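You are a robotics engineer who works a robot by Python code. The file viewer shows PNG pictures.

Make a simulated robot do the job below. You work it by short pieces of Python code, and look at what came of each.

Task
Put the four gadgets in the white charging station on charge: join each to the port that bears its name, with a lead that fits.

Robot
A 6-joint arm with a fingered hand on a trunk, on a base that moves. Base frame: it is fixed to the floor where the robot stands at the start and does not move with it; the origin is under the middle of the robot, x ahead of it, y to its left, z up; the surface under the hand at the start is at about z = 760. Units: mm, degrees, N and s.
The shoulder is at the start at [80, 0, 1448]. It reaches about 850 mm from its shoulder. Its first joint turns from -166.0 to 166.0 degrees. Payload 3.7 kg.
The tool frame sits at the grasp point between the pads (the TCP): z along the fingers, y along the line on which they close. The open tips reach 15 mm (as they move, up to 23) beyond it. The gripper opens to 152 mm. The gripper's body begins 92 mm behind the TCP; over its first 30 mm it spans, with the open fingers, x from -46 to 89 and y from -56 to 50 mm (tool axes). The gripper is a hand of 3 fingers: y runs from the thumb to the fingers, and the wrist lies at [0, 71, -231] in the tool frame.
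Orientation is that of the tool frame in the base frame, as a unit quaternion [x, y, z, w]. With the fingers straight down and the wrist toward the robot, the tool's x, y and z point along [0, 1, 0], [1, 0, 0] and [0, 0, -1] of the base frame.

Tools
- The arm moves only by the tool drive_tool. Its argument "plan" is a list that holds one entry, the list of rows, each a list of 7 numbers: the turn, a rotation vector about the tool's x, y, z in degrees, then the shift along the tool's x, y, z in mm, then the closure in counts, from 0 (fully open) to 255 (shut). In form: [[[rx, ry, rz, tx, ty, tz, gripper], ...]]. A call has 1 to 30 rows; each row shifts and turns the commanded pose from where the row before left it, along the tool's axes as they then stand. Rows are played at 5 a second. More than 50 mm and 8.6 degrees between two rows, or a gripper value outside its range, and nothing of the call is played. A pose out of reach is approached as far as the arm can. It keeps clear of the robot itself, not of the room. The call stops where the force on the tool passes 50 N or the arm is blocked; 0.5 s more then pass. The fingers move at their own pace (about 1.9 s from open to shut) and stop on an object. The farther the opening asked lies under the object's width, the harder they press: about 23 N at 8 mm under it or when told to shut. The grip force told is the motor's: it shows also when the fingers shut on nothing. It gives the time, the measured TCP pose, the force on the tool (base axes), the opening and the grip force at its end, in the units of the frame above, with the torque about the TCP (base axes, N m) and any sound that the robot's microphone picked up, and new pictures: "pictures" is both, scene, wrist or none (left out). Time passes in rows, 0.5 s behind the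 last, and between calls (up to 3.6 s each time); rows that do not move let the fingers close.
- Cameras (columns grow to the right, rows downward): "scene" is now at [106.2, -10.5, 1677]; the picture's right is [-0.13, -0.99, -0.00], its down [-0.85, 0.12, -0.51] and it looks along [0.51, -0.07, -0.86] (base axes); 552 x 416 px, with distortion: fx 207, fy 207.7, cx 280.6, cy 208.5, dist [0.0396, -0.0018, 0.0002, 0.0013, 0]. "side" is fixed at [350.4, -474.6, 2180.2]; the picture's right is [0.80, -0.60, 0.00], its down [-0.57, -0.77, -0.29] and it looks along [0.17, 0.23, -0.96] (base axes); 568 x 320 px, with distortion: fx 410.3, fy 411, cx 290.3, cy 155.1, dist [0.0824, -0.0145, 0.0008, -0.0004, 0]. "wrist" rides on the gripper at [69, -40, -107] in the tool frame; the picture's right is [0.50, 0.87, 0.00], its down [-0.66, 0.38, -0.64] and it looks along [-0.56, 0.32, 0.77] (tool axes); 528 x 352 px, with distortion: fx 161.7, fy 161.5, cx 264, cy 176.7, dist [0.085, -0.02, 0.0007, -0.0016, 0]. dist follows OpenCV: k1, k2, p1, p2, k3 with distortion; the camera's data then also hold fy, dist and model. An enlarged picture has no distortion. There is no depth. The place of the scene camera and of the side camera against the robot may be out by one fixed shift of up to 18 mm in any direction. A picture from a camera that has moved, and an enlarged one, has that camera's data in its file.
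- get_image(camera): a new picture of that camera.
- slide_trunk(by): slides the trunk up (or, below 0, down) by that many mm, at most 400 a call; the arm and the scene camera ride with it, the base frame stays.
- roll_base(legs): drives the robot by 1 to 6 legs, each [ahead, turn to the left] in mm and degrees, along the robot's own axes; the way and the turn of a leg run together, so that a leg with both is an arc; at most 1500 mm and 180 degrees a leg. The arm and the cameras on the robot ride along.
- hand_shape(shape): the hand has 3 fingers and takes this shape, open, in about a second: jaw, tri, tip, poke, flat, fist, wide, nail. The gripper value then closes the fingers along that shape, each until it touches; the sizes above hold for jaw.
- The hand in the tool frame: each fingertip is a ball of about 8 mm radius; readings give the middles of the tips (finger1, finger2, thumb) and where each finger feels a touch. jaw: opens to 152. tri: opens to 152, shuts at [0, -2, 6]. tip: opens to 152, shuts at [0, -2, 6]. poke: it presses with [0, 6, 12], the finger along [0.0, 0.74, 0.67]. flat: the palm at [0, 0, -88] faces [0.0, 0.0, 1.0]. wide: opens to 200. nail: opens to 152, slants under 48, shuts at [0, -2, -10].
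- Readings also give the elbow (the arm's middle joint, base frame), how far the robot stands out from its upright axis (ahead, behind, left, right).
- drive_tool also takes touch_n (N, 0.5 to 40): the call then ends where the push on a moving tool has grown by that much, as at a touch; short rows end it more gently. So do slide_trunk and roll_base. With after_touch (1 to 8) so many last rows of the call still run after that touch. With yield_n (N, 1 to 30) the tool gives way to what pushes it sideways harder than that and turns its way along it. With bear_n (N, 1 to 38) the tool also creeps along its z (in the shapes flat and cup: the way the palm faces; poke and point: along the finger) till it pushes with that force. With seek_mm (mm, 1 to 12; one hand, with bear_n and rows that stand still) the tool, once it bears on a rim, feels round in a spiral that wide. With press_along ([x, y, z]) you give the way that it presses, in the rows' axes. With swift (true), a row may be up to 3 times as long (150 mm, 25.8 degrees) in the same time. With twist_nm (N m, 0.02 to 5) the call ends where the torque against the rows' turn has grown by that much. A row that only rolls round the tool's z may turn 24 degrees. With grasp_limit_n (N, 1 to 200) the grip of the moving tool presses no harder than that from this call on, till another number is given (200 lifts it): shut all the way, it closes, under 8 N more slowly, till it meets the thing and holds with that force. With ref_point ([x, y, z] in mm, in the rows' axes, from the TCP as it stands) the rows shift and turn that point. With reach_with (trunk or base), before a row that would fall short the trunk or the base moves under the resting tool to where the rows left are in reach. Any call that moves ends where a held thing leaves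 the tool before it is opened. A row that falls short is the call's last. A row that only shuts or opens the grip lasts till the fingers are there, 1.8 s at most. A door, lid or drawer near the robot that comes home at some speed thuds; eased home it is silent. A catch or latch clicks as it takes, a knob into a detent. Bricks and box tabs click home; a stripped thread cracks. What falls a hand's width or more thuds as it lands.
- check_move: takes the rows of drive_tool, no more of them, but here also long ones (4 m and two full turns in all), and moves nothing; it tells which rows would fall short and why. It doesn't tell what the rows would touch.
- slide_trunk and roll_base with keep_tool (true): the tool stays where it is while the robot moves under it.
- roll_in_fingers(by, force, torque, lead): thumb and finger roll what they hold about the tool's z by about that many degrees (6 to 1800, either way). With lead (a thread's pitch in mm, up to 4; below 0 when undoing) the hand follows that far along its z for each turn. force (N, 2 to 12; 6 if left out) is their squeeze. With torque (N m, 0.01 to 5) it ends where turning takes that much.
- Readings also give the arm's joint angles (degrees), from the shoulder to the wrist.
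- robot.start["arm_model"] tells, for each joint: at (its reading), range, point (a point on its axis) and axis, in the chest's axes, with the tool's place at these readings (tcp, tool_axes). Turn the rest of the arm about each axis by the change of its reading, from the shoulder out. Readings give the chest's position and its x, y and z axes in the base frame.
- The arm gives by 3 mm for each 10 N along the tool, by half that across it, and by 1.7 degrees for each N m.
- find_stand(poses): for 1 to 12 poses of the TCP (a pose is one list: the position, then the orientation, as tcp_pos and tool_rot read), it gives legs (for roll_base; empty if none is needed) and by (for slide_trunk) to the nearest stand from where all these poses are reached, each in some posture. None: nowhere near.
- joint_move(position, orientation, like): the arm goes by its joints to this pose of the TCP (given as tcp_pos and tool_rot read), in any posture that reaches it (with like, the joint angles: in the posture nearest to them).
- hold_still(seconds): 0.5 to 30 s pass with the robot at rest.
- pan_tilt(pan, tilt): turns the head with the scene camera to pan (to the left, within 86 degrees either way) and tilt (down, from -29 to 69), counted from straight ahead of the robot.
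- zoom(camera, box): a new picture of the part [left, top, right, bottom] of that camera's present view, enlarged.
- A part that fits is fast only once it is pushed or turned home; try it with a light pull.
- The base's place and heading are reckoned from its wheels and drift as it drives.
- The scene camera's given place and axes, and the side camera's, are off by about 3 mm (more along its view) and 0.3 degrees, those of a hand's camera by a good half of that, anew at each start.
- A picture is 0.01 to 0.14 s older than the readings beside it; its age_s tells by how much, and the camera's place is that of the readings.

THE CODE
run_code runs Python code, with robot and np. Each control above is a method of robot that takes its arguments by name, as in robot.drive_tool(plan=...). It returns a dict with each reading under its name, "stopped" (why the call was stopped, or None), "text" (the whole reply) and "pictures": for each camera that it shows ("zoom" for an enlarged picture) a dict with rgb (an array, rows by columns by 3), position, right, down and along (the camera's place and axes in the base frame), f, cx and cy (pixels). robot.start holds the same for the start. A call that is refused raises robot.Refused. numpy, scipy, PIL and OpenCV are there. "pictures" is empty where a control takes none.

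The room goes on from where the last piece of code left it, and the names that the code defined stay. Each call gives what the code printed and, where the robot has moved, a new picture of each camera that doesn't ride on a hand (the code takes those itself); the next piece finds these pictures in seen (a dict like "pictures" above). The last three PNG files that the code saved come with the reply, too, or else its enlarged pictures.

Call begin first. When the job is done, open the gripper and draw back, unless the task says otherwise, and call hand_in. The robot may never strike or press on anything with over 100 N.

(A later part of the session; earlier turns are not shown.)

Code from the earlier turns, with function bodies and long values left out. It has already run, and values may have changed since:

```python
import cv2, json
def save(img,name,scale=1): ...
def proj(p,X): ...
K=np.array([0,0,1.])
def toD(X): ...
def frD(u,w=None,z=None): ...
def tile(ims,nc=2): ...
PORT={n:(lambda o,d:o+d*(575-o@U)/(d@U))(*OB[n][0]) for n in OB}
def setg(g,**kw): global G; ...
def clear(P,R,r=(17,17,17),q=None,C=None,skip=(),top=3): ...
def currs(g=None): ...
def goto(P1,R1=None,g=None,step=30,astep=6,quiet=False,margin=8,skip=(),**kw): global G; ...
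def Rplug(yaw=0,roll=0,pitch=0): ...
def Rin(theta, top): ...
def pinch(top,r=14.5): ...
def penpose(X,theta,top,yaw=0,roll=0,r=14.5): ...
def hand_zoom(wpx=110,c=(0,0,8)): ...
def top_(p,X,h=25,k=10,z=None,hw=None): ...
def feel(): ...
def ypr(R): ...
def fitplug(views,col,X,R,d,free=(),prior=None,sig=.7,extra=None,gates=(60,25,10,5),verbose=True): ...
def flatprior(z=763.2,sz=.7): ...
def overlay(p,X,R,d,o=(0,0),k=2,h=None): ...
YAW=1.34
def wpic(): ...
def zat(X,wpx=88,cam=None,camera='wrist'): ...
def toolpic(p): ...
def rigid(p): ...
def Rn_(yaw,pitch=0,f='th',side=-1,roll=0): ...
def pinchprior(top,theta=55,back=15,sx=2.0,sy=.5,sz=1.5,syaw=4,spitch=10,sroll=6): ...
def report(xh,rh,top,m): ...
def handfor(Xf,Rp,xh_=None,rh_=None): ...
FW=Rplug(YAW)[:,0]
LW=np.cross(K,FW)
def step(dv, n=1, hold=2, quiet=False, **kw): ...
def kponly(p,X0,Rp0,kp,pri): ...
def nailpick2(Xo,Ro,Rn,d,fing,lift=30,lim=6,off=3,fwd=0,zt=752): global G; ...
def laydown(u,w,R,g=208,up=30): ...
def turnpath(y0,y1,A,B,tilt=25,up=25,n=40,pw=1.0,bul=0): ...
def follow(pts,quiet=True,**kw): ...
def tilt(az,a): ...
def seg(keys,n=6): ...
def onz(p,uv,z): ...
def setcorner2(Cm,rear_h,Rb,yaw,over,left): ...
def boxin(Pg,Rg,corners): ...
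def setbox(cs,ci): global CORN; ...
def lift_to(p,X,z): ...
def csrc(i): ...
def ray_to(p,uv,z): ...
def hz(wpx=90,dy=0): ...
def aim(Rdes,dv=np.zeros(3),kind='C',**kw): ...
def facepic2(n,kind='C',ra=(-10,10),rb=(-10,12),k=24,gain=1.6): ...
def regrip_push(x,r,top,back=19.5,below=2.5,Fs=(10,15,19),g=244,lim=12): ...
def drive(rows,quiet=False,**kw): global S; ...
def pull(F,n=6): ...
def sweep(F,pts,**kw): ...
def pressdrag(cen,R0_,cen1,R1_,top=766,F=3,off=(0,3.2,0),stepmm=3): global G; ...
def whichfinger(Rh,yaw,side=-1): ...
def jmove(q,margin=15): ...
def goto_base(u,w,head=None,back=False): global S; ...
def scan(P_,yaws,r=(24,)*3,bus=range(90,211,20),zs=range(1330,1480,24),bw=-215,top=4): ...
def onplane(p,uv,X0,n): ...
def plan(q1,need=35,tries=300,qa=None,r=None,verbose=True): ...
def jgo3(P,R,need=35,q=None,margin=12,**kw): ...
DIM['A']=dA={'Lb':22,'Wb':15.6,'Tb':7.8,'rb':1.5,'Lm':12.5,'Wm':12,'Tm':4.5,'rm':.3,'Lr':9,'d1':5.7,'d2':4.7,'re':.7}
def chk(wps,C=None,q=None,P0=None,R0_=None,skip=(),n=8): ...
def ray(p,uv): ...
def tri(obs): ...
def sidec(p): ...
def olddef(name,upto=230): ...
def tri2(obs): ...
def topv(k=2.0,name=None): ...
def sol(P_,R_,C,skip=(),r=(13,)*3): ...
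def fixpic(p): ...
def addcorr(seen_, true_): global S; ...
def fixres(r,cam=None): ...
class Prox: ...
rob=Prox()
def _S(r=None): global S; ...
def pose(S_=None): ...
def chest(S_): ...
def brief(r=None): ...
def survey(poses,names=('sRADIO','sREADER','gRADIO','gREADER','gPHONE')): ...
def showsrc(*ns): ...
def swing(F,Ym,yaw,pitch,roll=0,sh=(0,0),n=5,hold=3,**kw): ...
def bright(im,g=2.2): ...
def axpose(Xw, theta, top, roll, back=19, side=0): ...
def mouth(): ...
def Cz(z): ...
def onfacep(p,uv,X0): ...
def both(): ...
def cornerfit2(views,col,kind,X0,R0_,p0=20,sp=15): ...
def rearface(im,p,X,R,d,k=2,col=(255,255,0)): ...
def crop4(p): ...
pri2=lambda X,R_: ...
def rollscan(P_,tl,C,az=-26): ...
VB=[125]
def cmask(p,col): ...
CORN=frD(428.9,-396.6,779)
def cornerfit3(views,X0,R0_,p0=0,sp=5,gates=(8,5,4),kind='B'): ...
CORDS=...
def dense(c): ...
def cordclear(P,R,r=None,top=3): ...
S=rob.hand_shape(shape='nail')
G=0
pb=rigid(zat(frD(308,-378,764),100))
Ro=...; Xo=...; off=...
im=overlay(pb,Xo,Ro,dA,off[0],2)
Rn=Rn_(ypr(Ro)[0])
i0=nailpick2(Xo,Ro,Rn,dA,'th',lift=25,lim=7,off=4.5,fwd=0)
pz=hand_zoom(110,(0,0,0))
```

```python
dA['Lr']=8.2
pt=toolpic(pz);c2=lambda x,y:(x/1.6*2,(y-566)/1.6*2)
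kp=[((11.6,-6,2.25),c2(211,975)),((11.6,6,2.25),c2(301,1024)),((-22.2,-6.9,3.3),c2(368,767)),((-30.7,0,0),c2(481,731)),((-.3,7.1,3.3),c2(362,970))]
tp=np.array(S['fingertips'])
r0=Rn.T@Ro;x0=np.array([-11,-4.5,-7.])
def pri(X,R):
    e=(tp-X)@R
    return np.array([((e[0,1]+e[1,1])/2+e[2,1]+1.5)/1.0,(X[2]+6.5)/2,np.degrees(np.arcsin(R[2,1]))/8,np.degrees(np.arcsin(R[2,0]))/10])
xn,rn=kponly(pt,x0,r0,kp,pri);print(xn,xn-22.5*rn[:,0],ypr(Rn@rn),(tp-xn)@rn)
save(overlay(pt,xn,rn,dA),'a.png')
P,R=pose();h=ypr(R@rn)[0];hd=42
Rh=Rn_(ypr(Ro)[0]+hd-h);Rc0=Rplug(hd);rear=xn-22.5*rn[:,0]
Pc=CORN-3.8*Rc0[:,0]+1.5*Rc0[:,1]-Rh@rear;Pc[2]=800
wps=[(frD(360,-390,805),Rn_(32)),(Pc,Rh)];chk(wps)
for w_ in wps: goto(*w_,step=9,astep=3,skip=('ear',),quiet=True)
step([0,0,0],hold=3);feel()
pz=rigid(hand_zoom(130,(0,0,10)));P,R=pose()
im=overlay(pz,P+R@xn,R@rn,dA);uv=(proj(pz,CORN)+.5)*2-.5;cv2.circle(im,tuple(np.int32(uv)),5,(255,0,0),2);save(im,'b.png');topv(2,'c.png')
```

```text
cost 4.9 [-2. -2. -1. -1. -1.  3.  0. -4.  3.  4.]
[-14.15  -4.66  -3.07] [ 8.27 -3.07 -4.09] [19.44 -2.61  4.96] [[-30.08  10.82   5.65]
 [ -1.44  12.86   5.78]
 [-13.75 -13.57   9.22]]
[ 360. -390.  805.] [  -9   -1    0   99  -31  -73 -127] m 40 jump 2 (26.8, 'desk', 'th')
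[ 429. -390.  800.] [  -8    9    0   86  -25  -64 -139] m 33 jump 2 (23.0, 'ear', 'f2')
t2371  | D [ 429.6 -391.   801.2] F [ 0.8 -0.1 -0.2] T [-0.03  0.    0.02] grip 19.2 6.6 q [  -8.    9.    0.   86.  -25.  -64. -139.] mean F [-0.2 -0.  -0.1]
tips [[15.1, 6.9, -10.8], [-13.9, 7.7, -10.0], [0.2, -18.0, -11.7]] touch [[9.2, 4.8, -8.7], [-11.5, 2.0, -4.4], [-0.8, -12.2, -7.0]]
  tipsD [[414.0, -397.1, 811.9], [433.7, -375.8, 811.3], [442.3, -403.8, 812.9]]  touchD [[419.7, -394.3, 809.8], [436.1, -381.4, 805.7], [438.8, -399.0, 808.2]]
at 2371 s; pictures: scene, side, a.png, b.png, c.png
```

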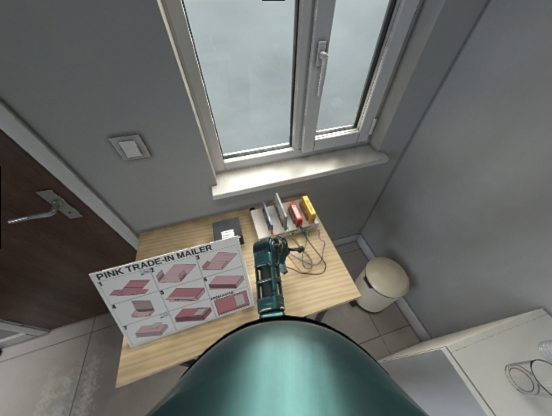

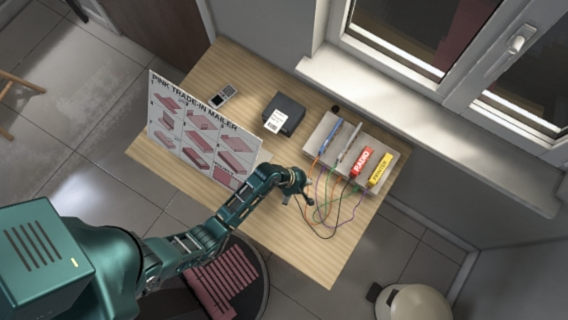

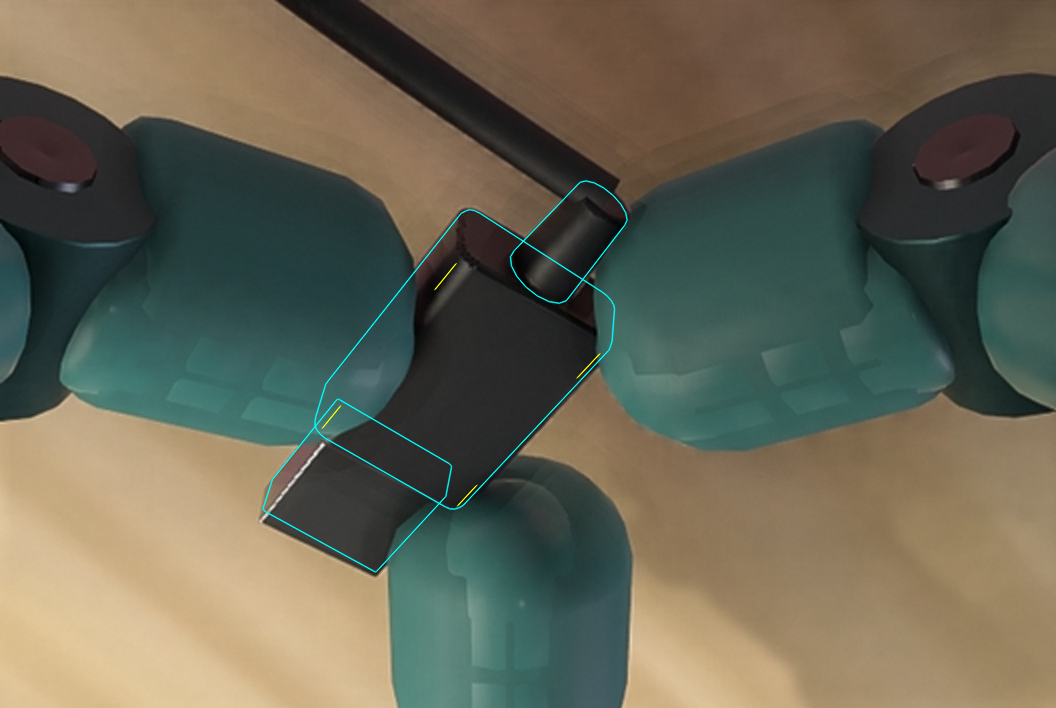

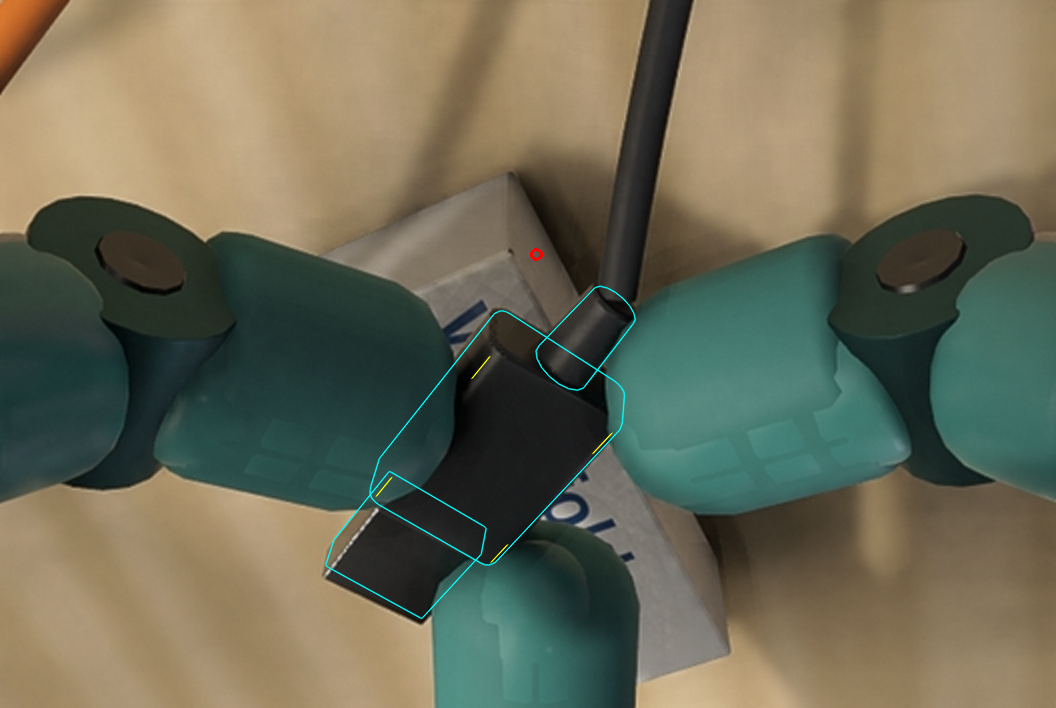

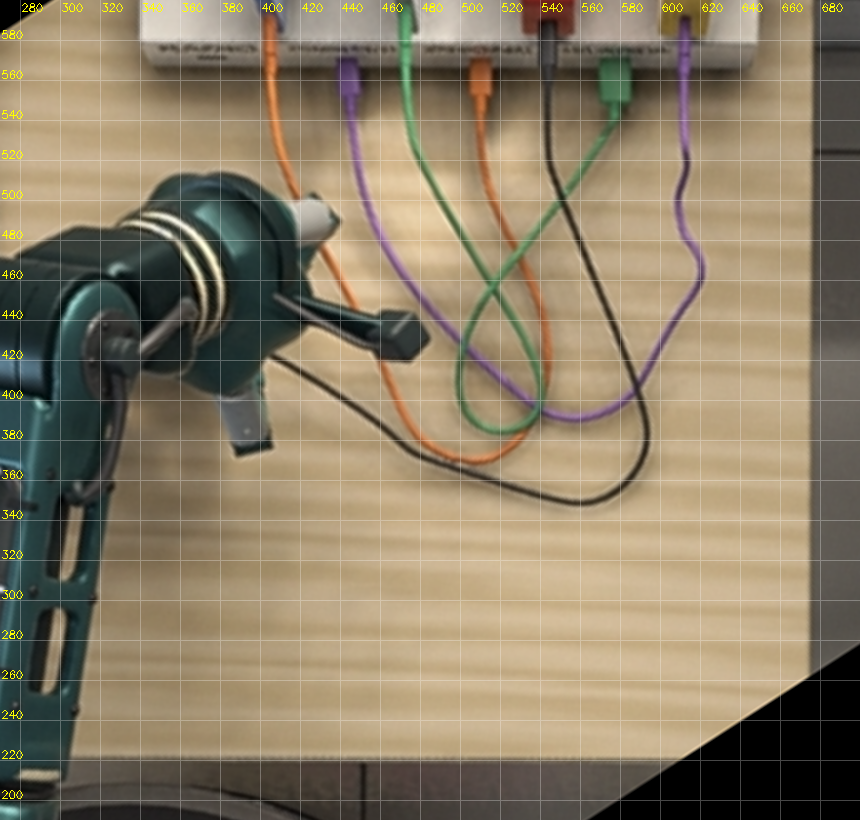

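```python
def pri(X,R):
    e=(tp-X)@R
    return np.array([((e[0,1]+e[1,1])/2+e[2,1]+1.5)/1.0,((X-11*R[:,0])[2]+6.9)/.2,np.degrees(np.arcsin(R[2,1]))/6,np.degrees(np.arcsin(R[2,0]))/6])
xn,rn=kponly(pt,xn,rn,kp,pri);rear=xn-22.5*rn[:,0];print(xn,rear,(tp-xn)@rn)
Cs=onz(pz,(np.array([510,251])+.5)/2-.5,779);print(toD(Cs),toD(onz(pz,(np.array([511,172])+.5)/2-.5,760)))
P,R=pose();print(ypr(R@rn))
dv=Cs-3.8*Rc0[:,0]+1.5*Rc0[:,1]-(P+R@rear);dv[2]=0;print(toD(dv))
step(dv-15*K,4,2,True)
pz=rigid(hand_zoom(110,(0,0,0)));P,R=pose()
im=overlay(pz,P+R@xn,R@rn,dA);save(im,'a.png');brief()
```

```text
cost 9.8 [-4. -2.  1. -1. -3.  5.  3. -4.  5.  6.]
[-11.99  -5.63  -5.85] [10.39 -4.28 -7.75] [[-27.88  11.86   1.97]
 [  0.75  13.69   3.27]
 [-11.87 -12.71   5.78]]
[ 431.6  -397.74  779.  ] [ 431.75 -397.76  760.  ]
[42.35 -4.37  4.18]
[2.43 2.34 0.  ]
t2373  | D [ 431.9 -386.4  785.8] F [ 0.9 -0.1  0.3] T [-0.02  0.02 -0.01] grip 18.5 7.1 q [  -8.   10.    0.   82.  -26.  -61. -137.] mean F [-0.1 -0.7 -0.4]
at 2373 s; pictures: scene, side, a.png
```

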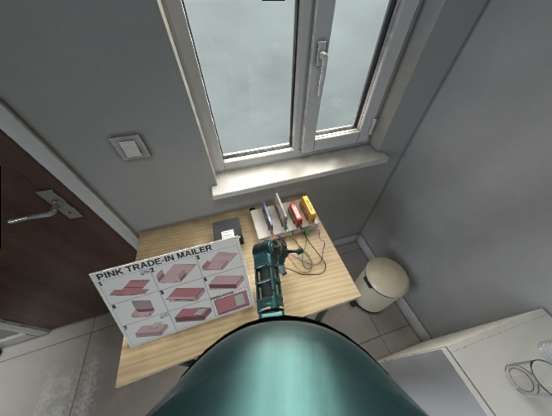

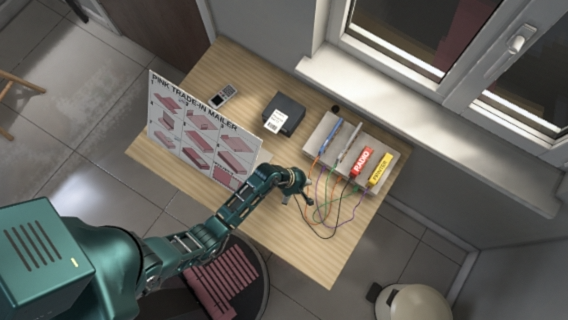

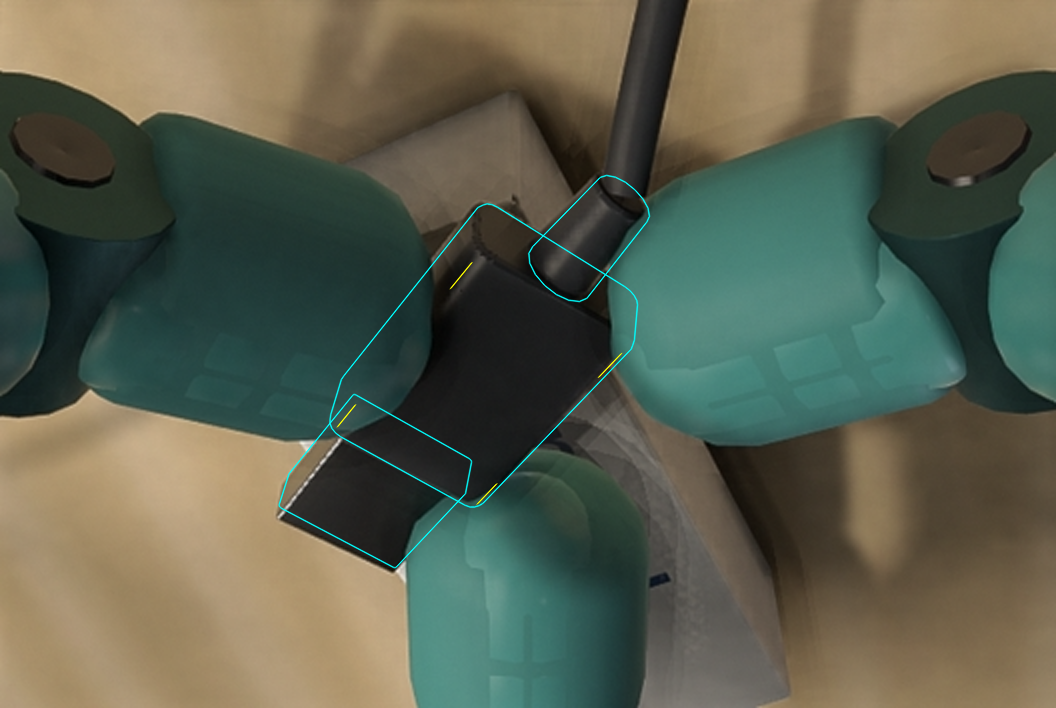

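```python
Cs=onz(pz,(np.array([514,195])+.5)/2-.5,779);P,R=pose()
dv=Cs-3.8*Rc0[:,0]+1.5*Rc0[:,1]-(P+R@rear);dv[2]=0;print(toD(Cs),toD(dv))
step(dv-3*K,2,1,True)
step(-10*K,14,0,touch_n=1.2);feel()
ims=[hz(110)['rgb']]
for g in (218,210,200):
    setg(g,grasp_limit_n=200);drive([[0,0,0,0,0,0,G]]*2,True);ims.append(hz(110)['rgb'])
za=rigid(hand_zoom(110,(0,0,0)))
step(8*K,3,0,True);step(18*K,3,2)
zb=rigid(hand_zoom(110,(0,0,25)))
save(bright(tile(ims),1.4),'b.png',1.3);save(bright(zb['rgb'],1.3),'a.png',2)
```

```text
[ 431.57 -395.78  779.  ] [ 0.1  -0.27  0.  ]
t2375 STOP: stopped in row 8: the force on the tool changed by as much as was aske | D [ 430.5 -387.3  776.4] F [-0.2 -0.2  0. ] T [-0.01  0.01 -0.03] grip 18.5 6.8 q [  -8.   10.    0.   81.  -26.  -59. -136.] 
tips [[14.5, 7.7, -9.7], [-13.9, 7.7, -10.0], [0.2, -18.0, -11.7]] touch [[10.4, 3.6, -6.4], [-12.5, 2.2, -4.3], [-1.8, -11.9, -6.5]]
  tipsD [[414.9, -392.4, 786.0], [434.7, -372.1, 786.5], [443.3, -400.1, 788.1]]  touchD [[420.7, -392.3, 782.7], [437.7, -376.9, 780.8], [440.3, -394.4, 782.9]]
t2381  | D [ 429.6 -387.4  804.1] F [-0.3 -1.  -0.6] T [-0.03 -0.02 -0.02] grip 31.6 0.1 q [  -8.    9.    0.   87.  -25.  -65. -139.] mean F [-0.2  0.  -0.1]
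at 2381 s; pictures: scene, side, b.png, a.png
```

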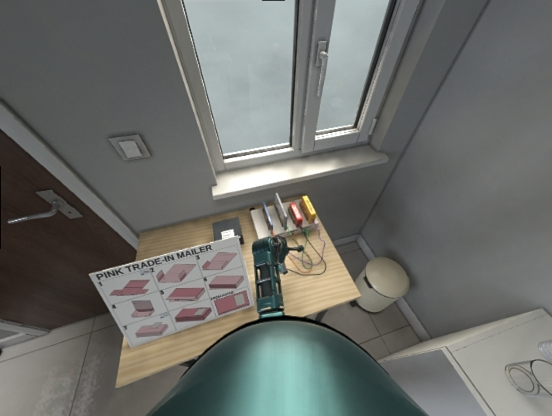

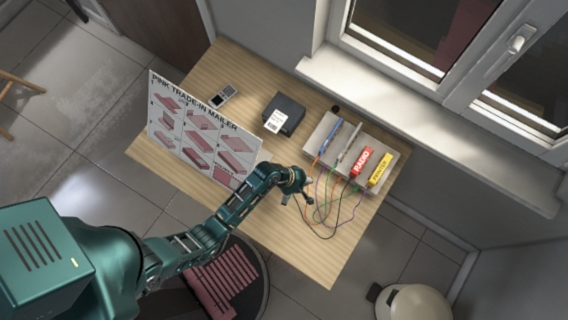

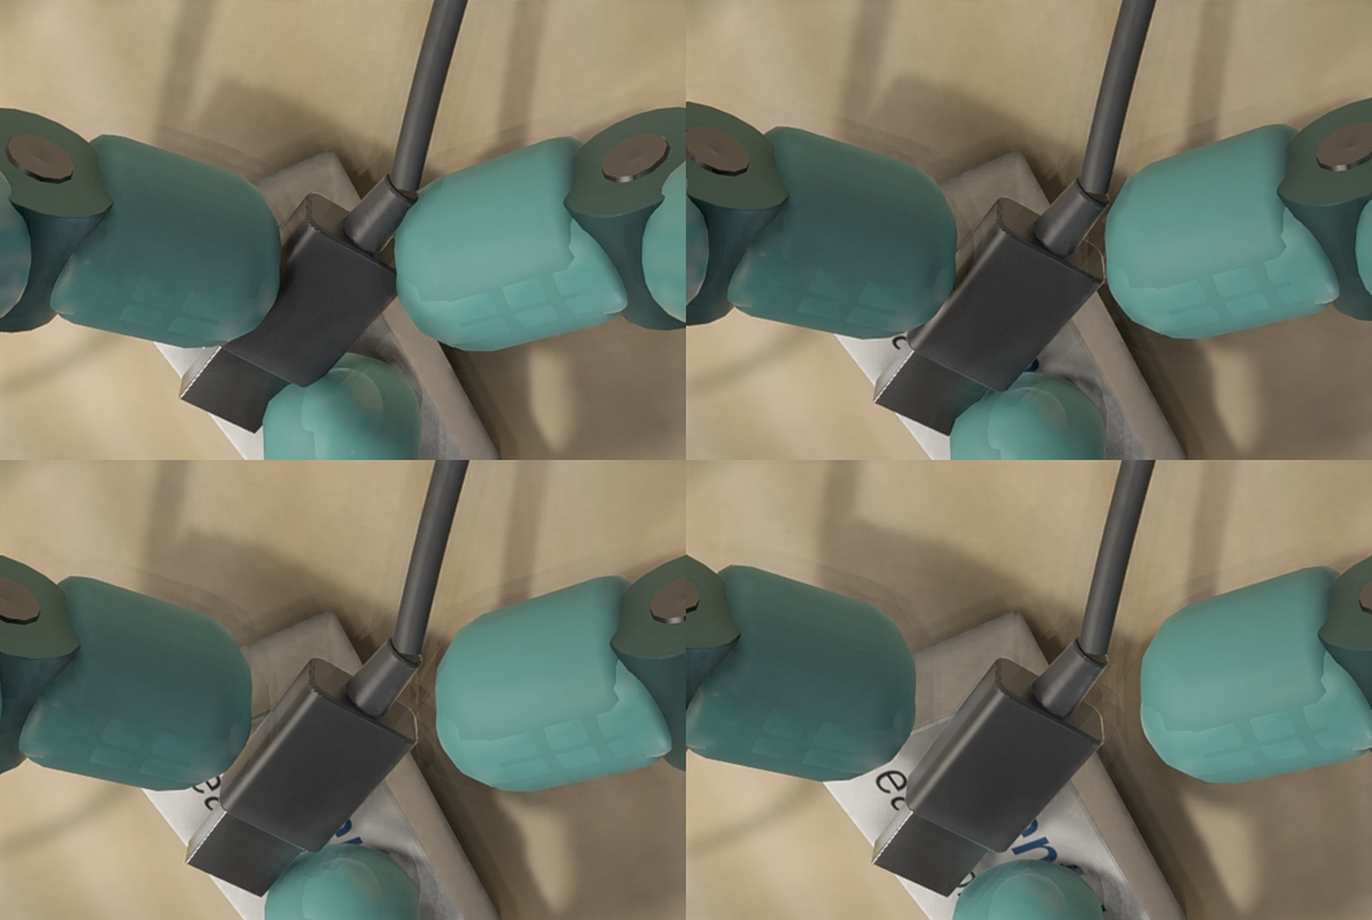

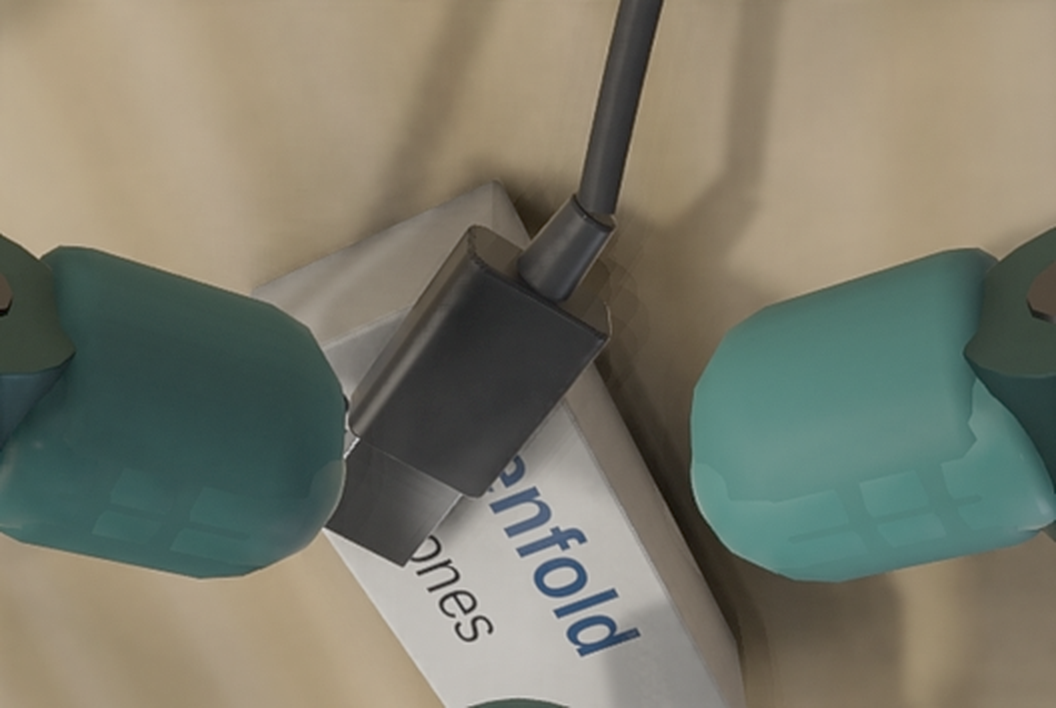

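```python
CORN=Cs.copy()
kpw=[((11.6,6,2.25),(405,566)),((-22.2,-6.9,3.3),(478,260)),((-22.2,7.1,3.3),(604,338)),((-30.7,0,0),(597,210)),((-.3,7.1,3.3),(476,496)),((-.3,-6.9,3.3),(356,433))]
Xc,Rc=kponly(zb,frD(446,-383,782.8),Rplug(43),kpw,lambda X,R:np.r_[(X[2]-782.75)/.3,ypr(R)[1:]/.5])
print(toD(Xc),ypr(Rc),'corner from rear',Rc.T@(CORN-Xc)+[22.5,0,0]);save(overlay(zb,Xc,Rc,dA),'a.png')
goto(frD(410,-440,900),Rn_(30),step=18,quiet=True)
goto(frD(370,-480,930),Rn_(30),step=25,quiet=True)
print(clear(*pose(),(84,84,84)))
S=rob.hand_shape(shape='tip');G=0;setg(200)
Pq,Rq=penpose(frD(400,-430,885),52,'th',38,r=22)
jgo3(Pq,Rq,need=50,q=[40,10,0,70,95,-90,80])
S=rob.slide_trunk(by=float(1245-chest(S)[0][2]),keep_tool=True);brief()
```

```text
cost 2.7 [-0.  1. -0. -1.  3. -1.  0. -2.  0.  4. -3.  0.]
[ 442.26 -381.75  782.59] [42.28 -0.22 -0.07] corner from rear [ 5.17 -3.18 -3.66]
[(112.0, 'sign', 'f2'), (138.2, 'ear', 'f2'), (146.2, 'o2', 'f2')]
plan (60.3, 'reader', 'f2') [] need 50 tries 0
t2401  | D [ 401.8 -427.2  898.5] F [-0.9  0.3 -0.4] T [0.03 0.01 0.01] grip 33.6 0.0 q [ 38.   7.   0.  78.  92. -92.  86.] 
t2404  | D [ 401.6 -427.7  898.9] F [ 0.9  0.2 -0.2] T [-0.04 -0.01 -0.01] grip 33.6 0.1 q [ 38.   8.   0. 105.  93. -91. 113.]
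at 2404 s; pictures: scene, side, a.png
```

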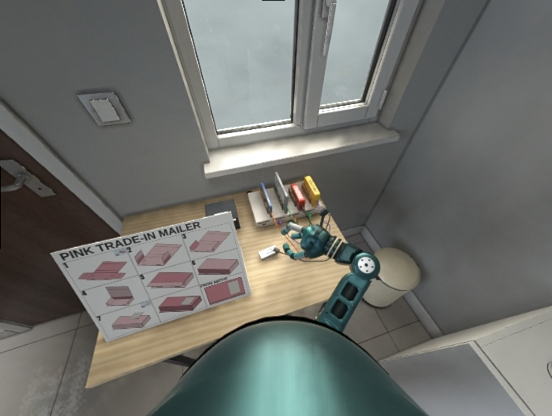

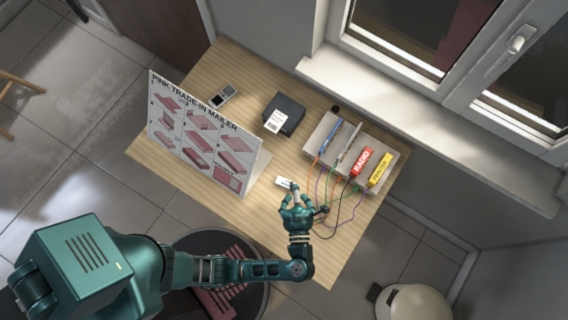

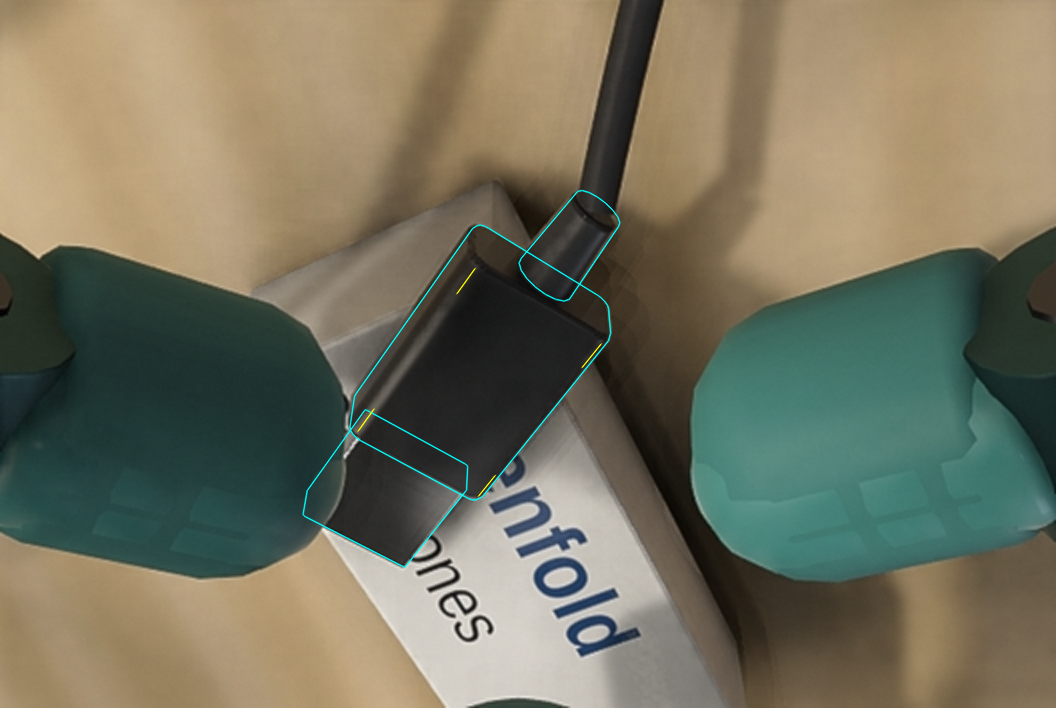

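```python
hd=42.3;Rp=Rplug(hd)
Xc0=Xc+frD(-2,-1,0)
Xpin=Xc0-19.8*Rp[:,0];Xpin[2]=781.2
Pg,Rg=penpose(Xpin,50,'th',hd,r=15.2)
print(sol(Pg,Rg,chest(S),('ear',)),cordclear(Pg,Rg))
goto(Pg+45*K-8*Rp[:,0],Rg,step=15,margin=0,skip=('ear',),quiet=True)
goto(Pg+12*K-3*Rp[:,0],Rg,step=5,margin=0,skip=('ear',),touch_n=2.5);step([0,0,0],hold=3)
pz=hand_zoom(100,(0,8,18));pr=rigid(pz)
save(bright(overlay(pr,Xc0,Rc,dA),1.4),'a.png');save(wpic()['rgb'],'b.png',2)
```

```text
m25 q5 90 q6 -89 q7 91 c14desk [(13, 'oG', 'f1'), (23, 'gS', 'f1'), (35, 'pS', 'f1')]
t2407  | D [ 423.3 -396.   803.1] F [0.3 0.4 0.4] T [-0.04 -0.    0.  ] grip 33.6 0.0 q [ 32.   7.   0.  87.  90. -90.  94.] 
t2408  | D [ 423.2 -396.   803.3] F [0.5 0.6 0. ] T [ 0.01 -0.01 -0.01] grip 33.6 0.1 q [ 32.   7.   0.  87.  90. -90.  94.] mean F [0.1 0.  0.2]
at 2408 s; pictures: scene, side, a.png, b.png
```

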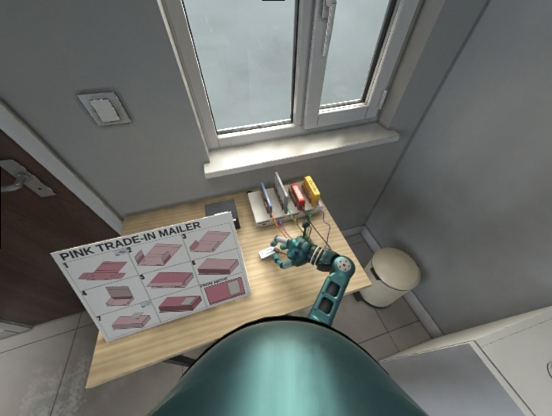

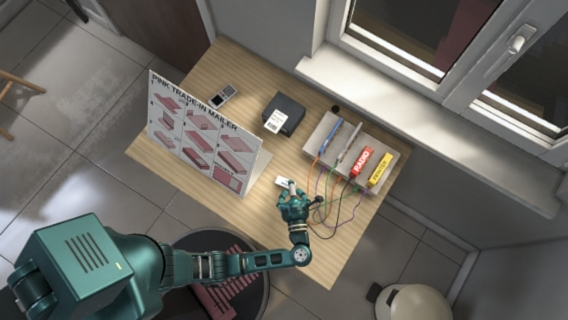

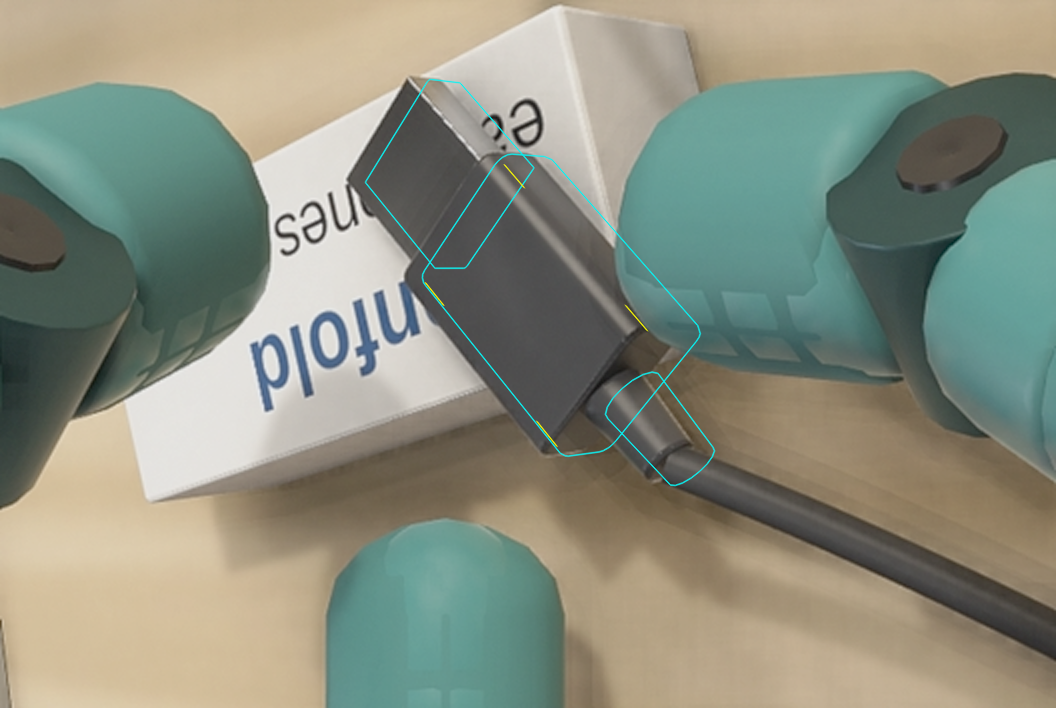

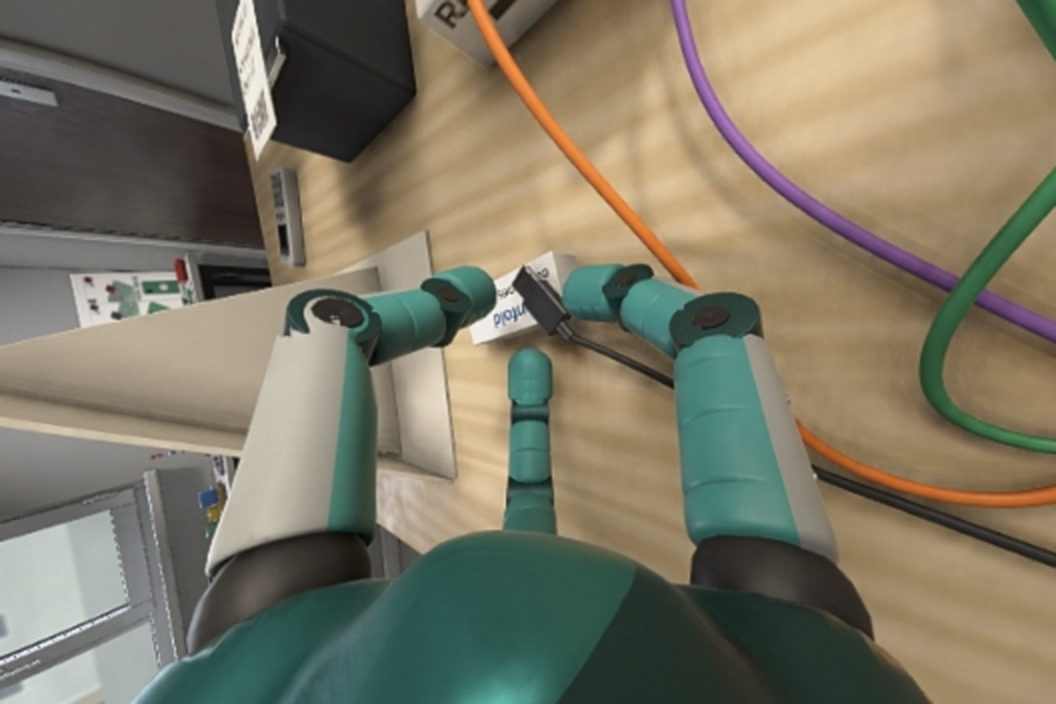

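```python
kpw=[((11.6,-6,2.25),(409,77)),((11.6,6,2.25),(347,182)),((-.3,7.1,3.3),(407,272)),((-22.2,7.1,3.3),(543,449)),((-22.2,-6.9,3.3),(636,330)),((-30.7,0,0),(668,465))]
Xc,Rc=kponly(pr,Xc0,Rc,kpw,lambda X,R:np.r_[(X[2]-782.75)/.8,ypr(R)[1:]/.5]);print(toD(Xc),ypr(Rc))
P,R=pose();e=Rc.T@(P+R@pinch('th',15.2)-Xc);print('pinch in plug frame',e,'hand yaw rel',ypr(R@Rin(50,'th').T))
dv=Rc@(np.array([-19.5,0,-1.8])-e)
step(dv,8,3,touch_n=2.5)
pz=hand_zoom(100,(0,0,12));pr=rigid(pz)
save(bright(overlay(pr,Xc,Rc,dA),1.4),'a.png');feel()
```

```text
cost 3.5 [ 2. -1.  1. -2. -3.  4. -1.  0. -2.  2.  3. -3.]
[ 440.69 -380.89  782.73] [42.07 -0.01 -0.  ]
pinch in plug frame [-23.43   0.57  10.89] hand yaw rel [42.48 -0.21  0.11]
t2410  | D [ 426.7 -395.1  788.4] F [ 0.1  0.7 -0.6] T [ 0.01 -0.01  0.01] grip 33.6 0.0 q [ 31.   8.   0.  83.  90. -89.  91.] mean F [ 0.  -0.4  0.1]
tips [[21.4, 11.1, 5.9], [-21.0, 12.4, 6.4], [-0.4, -24.5, 5.9]] touch None
  tipsD [[439.2, -412.6, 776.1], [410.2, -381.7, 774.8], [441.5, -381.1, 803.3]]  touchD []
at 2410 s; pictures: scene, side, a.png
```

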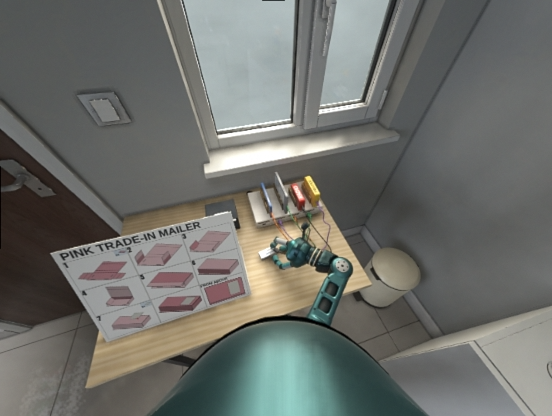

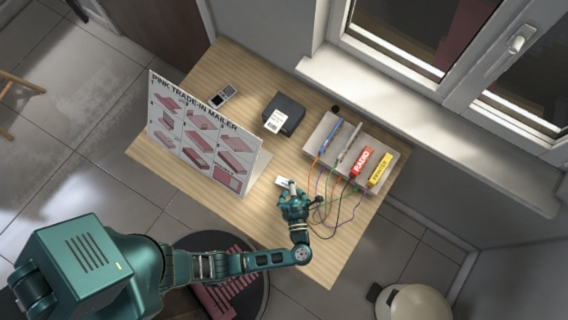

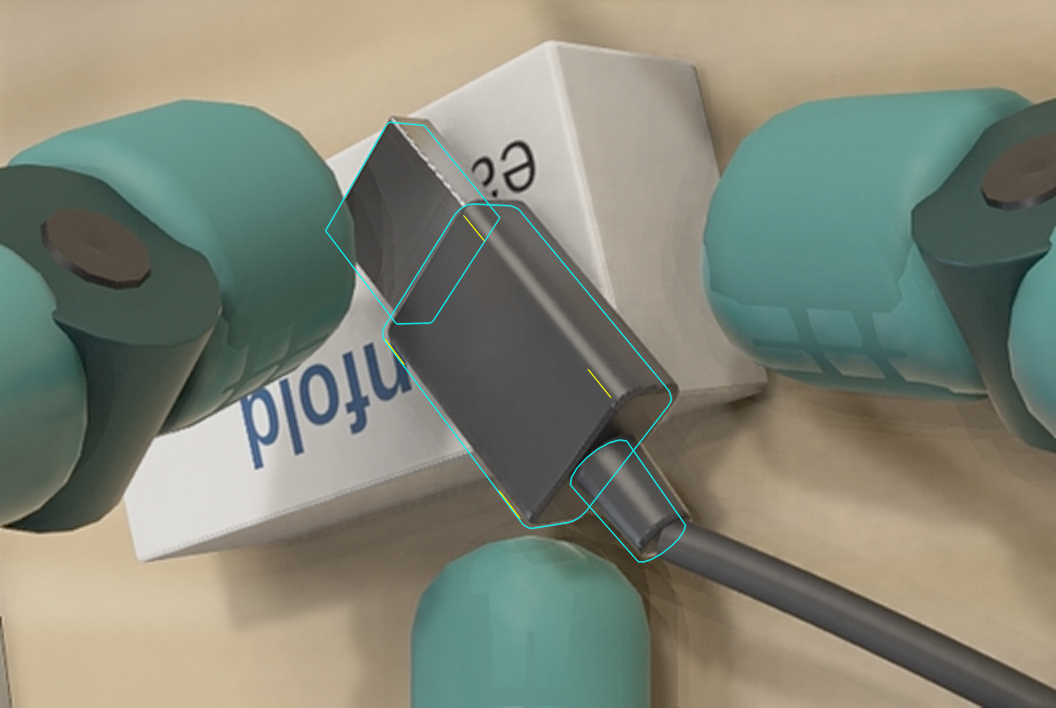

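```python
P,R=pose();Xc=Xc+Rc@np.array([0,-.6,0]);e=Rc.T@(P+R@pinch('th',15.2)-Xc);print('pinch in plug frame',e)
step(Rc@(np.array([-19.4,0,-2.2])-e),1,2,True)
setg(255,grasp_limit_n=8);drive([[0,0,0,0,0,0,G]]*5);feel()
i1=hz(100)
step(10*K+Rp@np.array([-2,0,0]),4,2);feel()
P,R=pose();goto(P+[0,0,25],R,step=6,margin=0,quiet=True);drive([[0,0,0,0,0,0,G]]*5,True,grasp_limit_n=10);feel()
pz=hz(100);pt=toolpic(pz)
save(bright(i1['rgb'],1.4),'a.png',2);save(bright(pz['rgb'],1.5),'b.png',2)
```

```text
pinch in plug frame [-20.19  -0.55  -4.01]
t2414  | D [ 427.6 -393.9  791.6] F [-0.1  0.5  0.6] T [-0.    0.02 -0.01] grip 9.0 8.2 q [ 31.   8.   0.  84.  90. -89.  92.] mean F [0.4 0.5 1.4]
tips [[12.7, 7.2, 6.0], [-13.4, 8.4, 5.7], [0.1, -8.2, 4.7]] touch [[7.0, 7.2, 6.3], [-7.5, 7.6, 5.3], [-0.3, -2.8, 9.0]]
  tipsD [[436.1, -403.3, 782.2], [417.8, -384.7, 781.5], [434.2, -388.0, 794.9]]  touchD [[432.5, -399.0, 782.0], [421.9, -388.9, 782.4], [433.8, -387.8, 788.0]]
t2415  | D [ 425.8 -394.1  801.3] F [-0.4 -0.2  0. ] T [ 0.04  0.01 -0.02] grip 8.9 8.2 q [ 31.   7.   0.  87.  90. -89.  94.] mean F [0.  0.2 0.5]
tips [[12.7, 7.2, 6.0], [-13.4, 8.4, 5.7], [0.4, -7.0, 5.9]] touch [[7.1, 7.1, 5.6], [-7.5, 7.2, 5.8], [-1.0, -1.6, 8.0]]
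  tipsD [[434.3, -403.5, 791.9], [416.0, -384.9, 791.2], [432.8, -388.3, 802.8]]  touchD [[430.4, -399.5, 792.2], [420.6, -388.7, 792.1], [430.4, -388.5, 797.4]]
tips [[12.7, 7.2, 6.0], [-13.4, 8.4, 5.7], [-0.7, -5.9, 4.2]] touch [[7.1, 6.8, 6.3], [-7.2, 6.0, 6.3], [0.9, -0.9, 8.4]]
  tipsD [[435.2, -403.7, 816.0], [416.9, -385.1, 815.3], [431.4, -389.1, 827.2]]  touchD [[431.8, -399.3, 816.1], [422.5, -388.3, 816.8], [432.5, -390.3, 820.7]]
at 2417 s; pictures: scene, side, a.png, b.png
```

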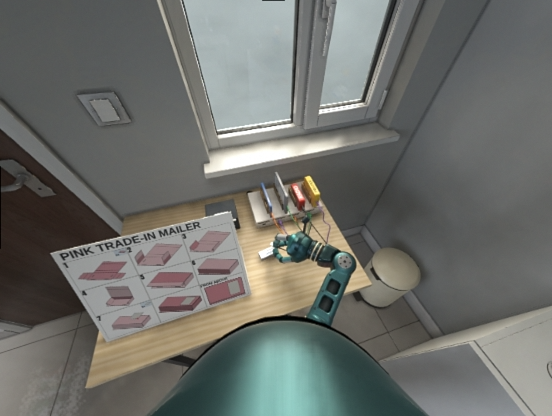

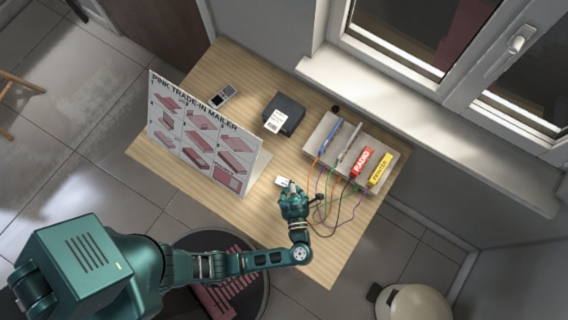

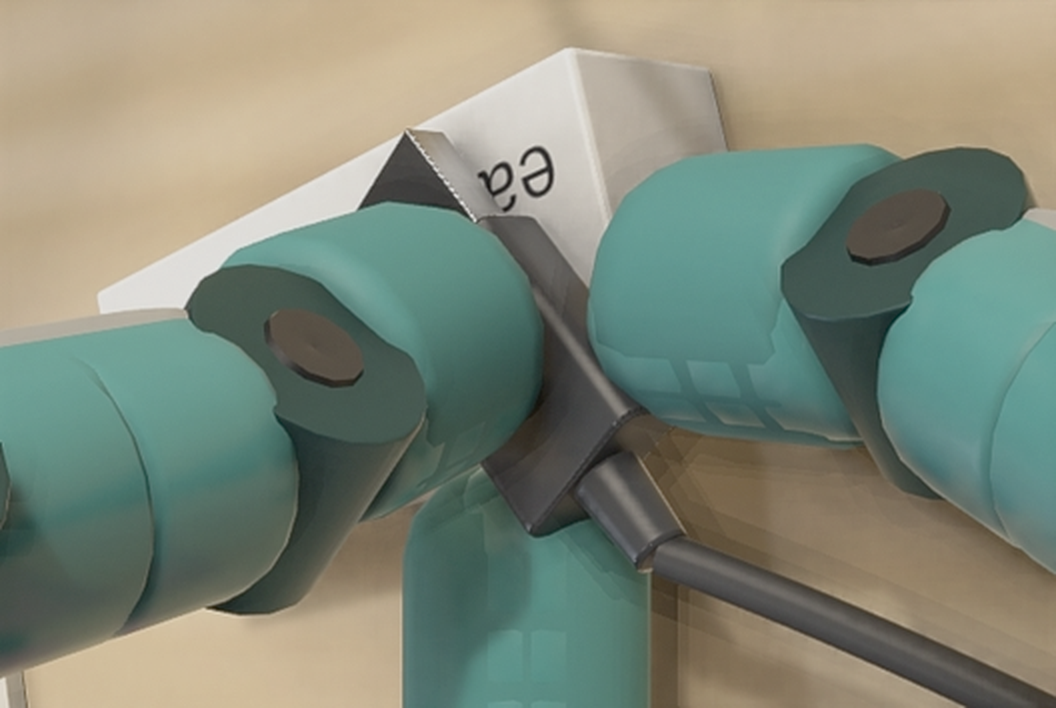

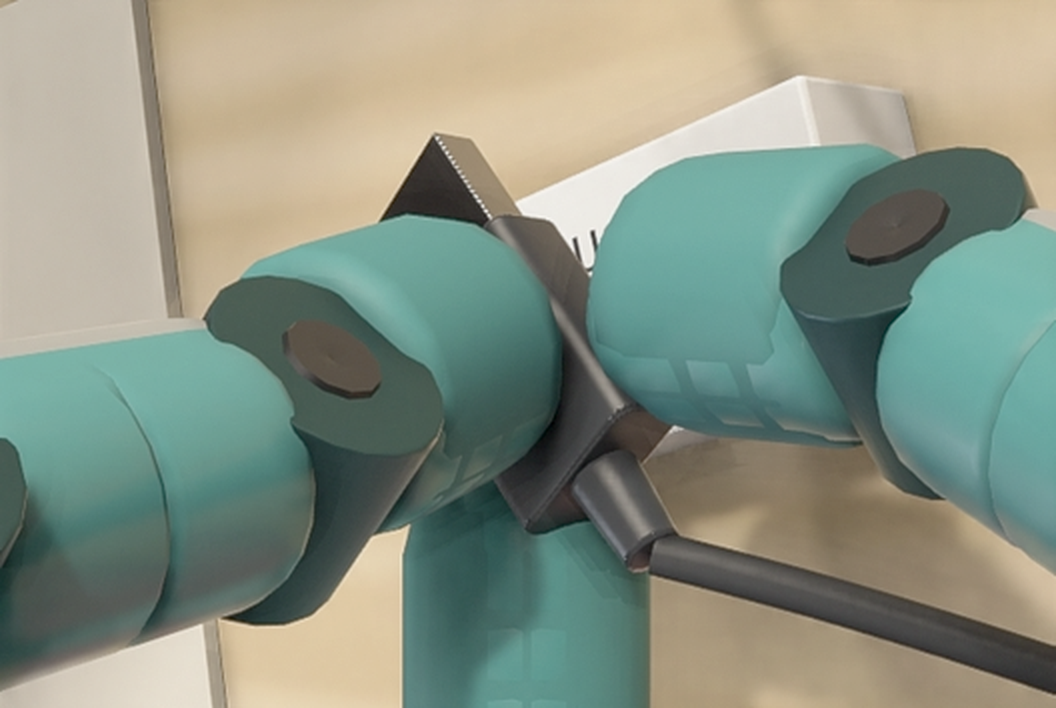

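```python
x0,r0,pri,m=pinchprior('th',56,18,syaw=4,sz=3,sx=3)
kp=[((11.6,-6,2.25),(436,134)),((11.6,-6,-2.25),(470,139)),((0,-6,2.25),(492,217)),((-22.2,-6.9,3.3),(619,413)),((-22.2,7.1,3.3),(527,527)),((-30.7,0,0),(654,551))]
xh,rh=kponly(pt,x0,r0,kp,pri);report(xh,rh,'th',m)
save(bright(overlay(pt,xh,rh,dA),1.4),'a.png')
Ya=PORT['sRADIO']+frD(1,2,-1);RH=Rplug(YAW)
CORDS['bG']=[(540,-540,834),(510,-541,822),(470,-560,790),(420,-585,766)]
for z in (1200,1245,1290):
  for back in (40,12,0):
    P1,R1=handfor(Ya-back*FW,RH);print(z,back,sol(P1,R1,Cz(z)),clear(P1,R1,currs())[:4],cordclear(P1,R1,top=2))
for dw in (10,20,30):
    for dz in (0,25,50):
        P1,R1=handfor(Ya-24*FW+dw*LW+dz*K,RH);print(dw,dz,sol(P1,R1,chest(S)),clear(P1,R1,currs())[:3],cordclear(P1,R1,top=1))
```

```text
cost 7.0 [-3. -3.  3. -1.  1.  4. -0. -6. -0.  4.  1.  1.]
in hand: theta 58.2 yaw -0.7 roll -1.4 pinch in plug frame [-18.55  -0.57  -3.67] top tip [-12.74  -0.46   8.85]
1200 40 m45 q5 98 q6 -22 q7 85 c1ear [(0.1, 'ear', 'f2'), (7.0, 'desk', 'f1'), (37.4, 'o2', 'th')] [(2, 'oG', 'f1'), (32, 'pS', 'f1')]
1200 12 m50 q5 99 q6 -20 q7 83 c7desk [(7.0, 'desk', 'f1'), (12.4, 'station', 'th'), (15.5, 'ear', 'f2')] [(-6, 'oG', 'f1'), (22, 'pS', 'f1')]
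1200 0 m52 q5 100 q6 -20 q7 82 c-2stat [(0.4, 'station', 'th'), (7.0, 'desk', 'f1'), (13.7, 'o2', 'th')] [(-6, 'oG', 'f1'), (18, 'pS', 'f1')]
1245 40 m44 q5 119 q6 -26 q7 62 c1ear [(0.1, 'ear', 'f2'), (7.0, 'desk', 'f1'), (37.4, 'o2', 'th')] [(2, 'oG', 'f1'), (32, 'pS', 'f1')]
1245 12 m41 q5 122 q6 -24 q7 59 c7desk [(7.0, 'desk', 'f1'), (12.4, 'station', 'th'), (15.5, 'ear', 'f2')] [(-6, 'oG', 'f1'), (22, 'pS', 'f1')]
1245 0 m40 q5 123 q6 -23 q7 57 c-2stat [(0.4, 'station', 'th'), (7.0, 'desk', 'f1'), (13.7, 'o2', 'th')] [(-6, 'oG', 'f1'), (18, 'pS', 'f1')]
1290 40 m29 q5 134 q6 -32 q7 45 c1ear [(0.1, 'ear', 'f2'), (7.0, 'desk', 'f1'), (37.4, 'o2', 'th')] [(2, 'oG', 'f1'), (32, 'pS', 'f1')]
1290 12 m26 q5 137 q6 -31 q7 42 c7desk [(7.0, 'desk', 'f1'), (12.4, 'station', 'th'), (15.5, 'ear', 'f2')] [(-6, 'oG', 'f1'), (22, 'pS', 'f1')]
1290 0 m24 q5 139 q6 -31 q7 40 c-2stat [(0.4, 'station', 'th'), (7.0, 'desk', 'f1'), (13.7, 'o2', 'th')] [(-6, 'oG', 'f1'), (18, 'pS', 'f1')]
10 0 m39 q5 124 q6 -23 q7 57 c7desk [(7.0, 'desk', 'f1'), (10.2, 'ear', 'f1'), (24.6, 'station', 'th')] [(5, 'oG', 'f1')]
10 25 m51 q5 112 q6 -21 q7 70 c26stat [(26.9, 'station', 'th'), (27.2, 'ear', 'f1'), (30.4, 'o2', 'th')] [(3, 'oG', 'f1')]
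10 50 m47 q5 98 q6 -19 q7 85 c23o2 [(22.7, 'o2', 'f1'), (38.5, 'phone', 'f1'), (38.9, 'station', 'f1')] [(11, 'oG', 'f1')]
20 0 m36 q5 127 q6 -22 q7 54 c4ear [(3.9, 'ear', 'f1'), (7.0, 'desk', 'f1'), (21.3, 'signfoot', 'f2')] [(14, 'oG', 'f1')]
20 25 m49 q5 114 q6 -19 q7 67 c24ear [(23.6, 'ear', 'f1'), (27.1, 'station', 'th'), (32.0, 'desk', 'f1')] [(11, 'oG', 'f1')]
20 50 m46 q5 99 q6 -17 q7 84 c31o2 [(30.5, 'o2', 'f1'), (37.1, 'sign', 'palm'), (39.1, 'station', 'f1')] [(18, 'oG', 'f1')]
30 0 m33 q5 130 q6 -20 q7 50 c3ear [(2.6, 'ear', 'f1'), (7.0, 'desk', 'f1'), (14.6, 'signfoot', 'f2')] [(23, 'oG', 'f1')]
30 25 m46 q5 117 q6 -17 q7 65 c23ear [(22.6, 'ear', 'f1'), (27.3, 'station', 'th'), (27.9, 'sign', 'palm')] [(19, 'oG', 'f1')]
30 50 m46 q5 99 q6 -15 q7 83 c27sign [(27.1, 'sign', 'palm'), (38.5, 'o2', 'f1'), (39.3, 'station', 'f1')] [(26, 'oG', 'f1')]
at 2417 s; pictures: a.png
```

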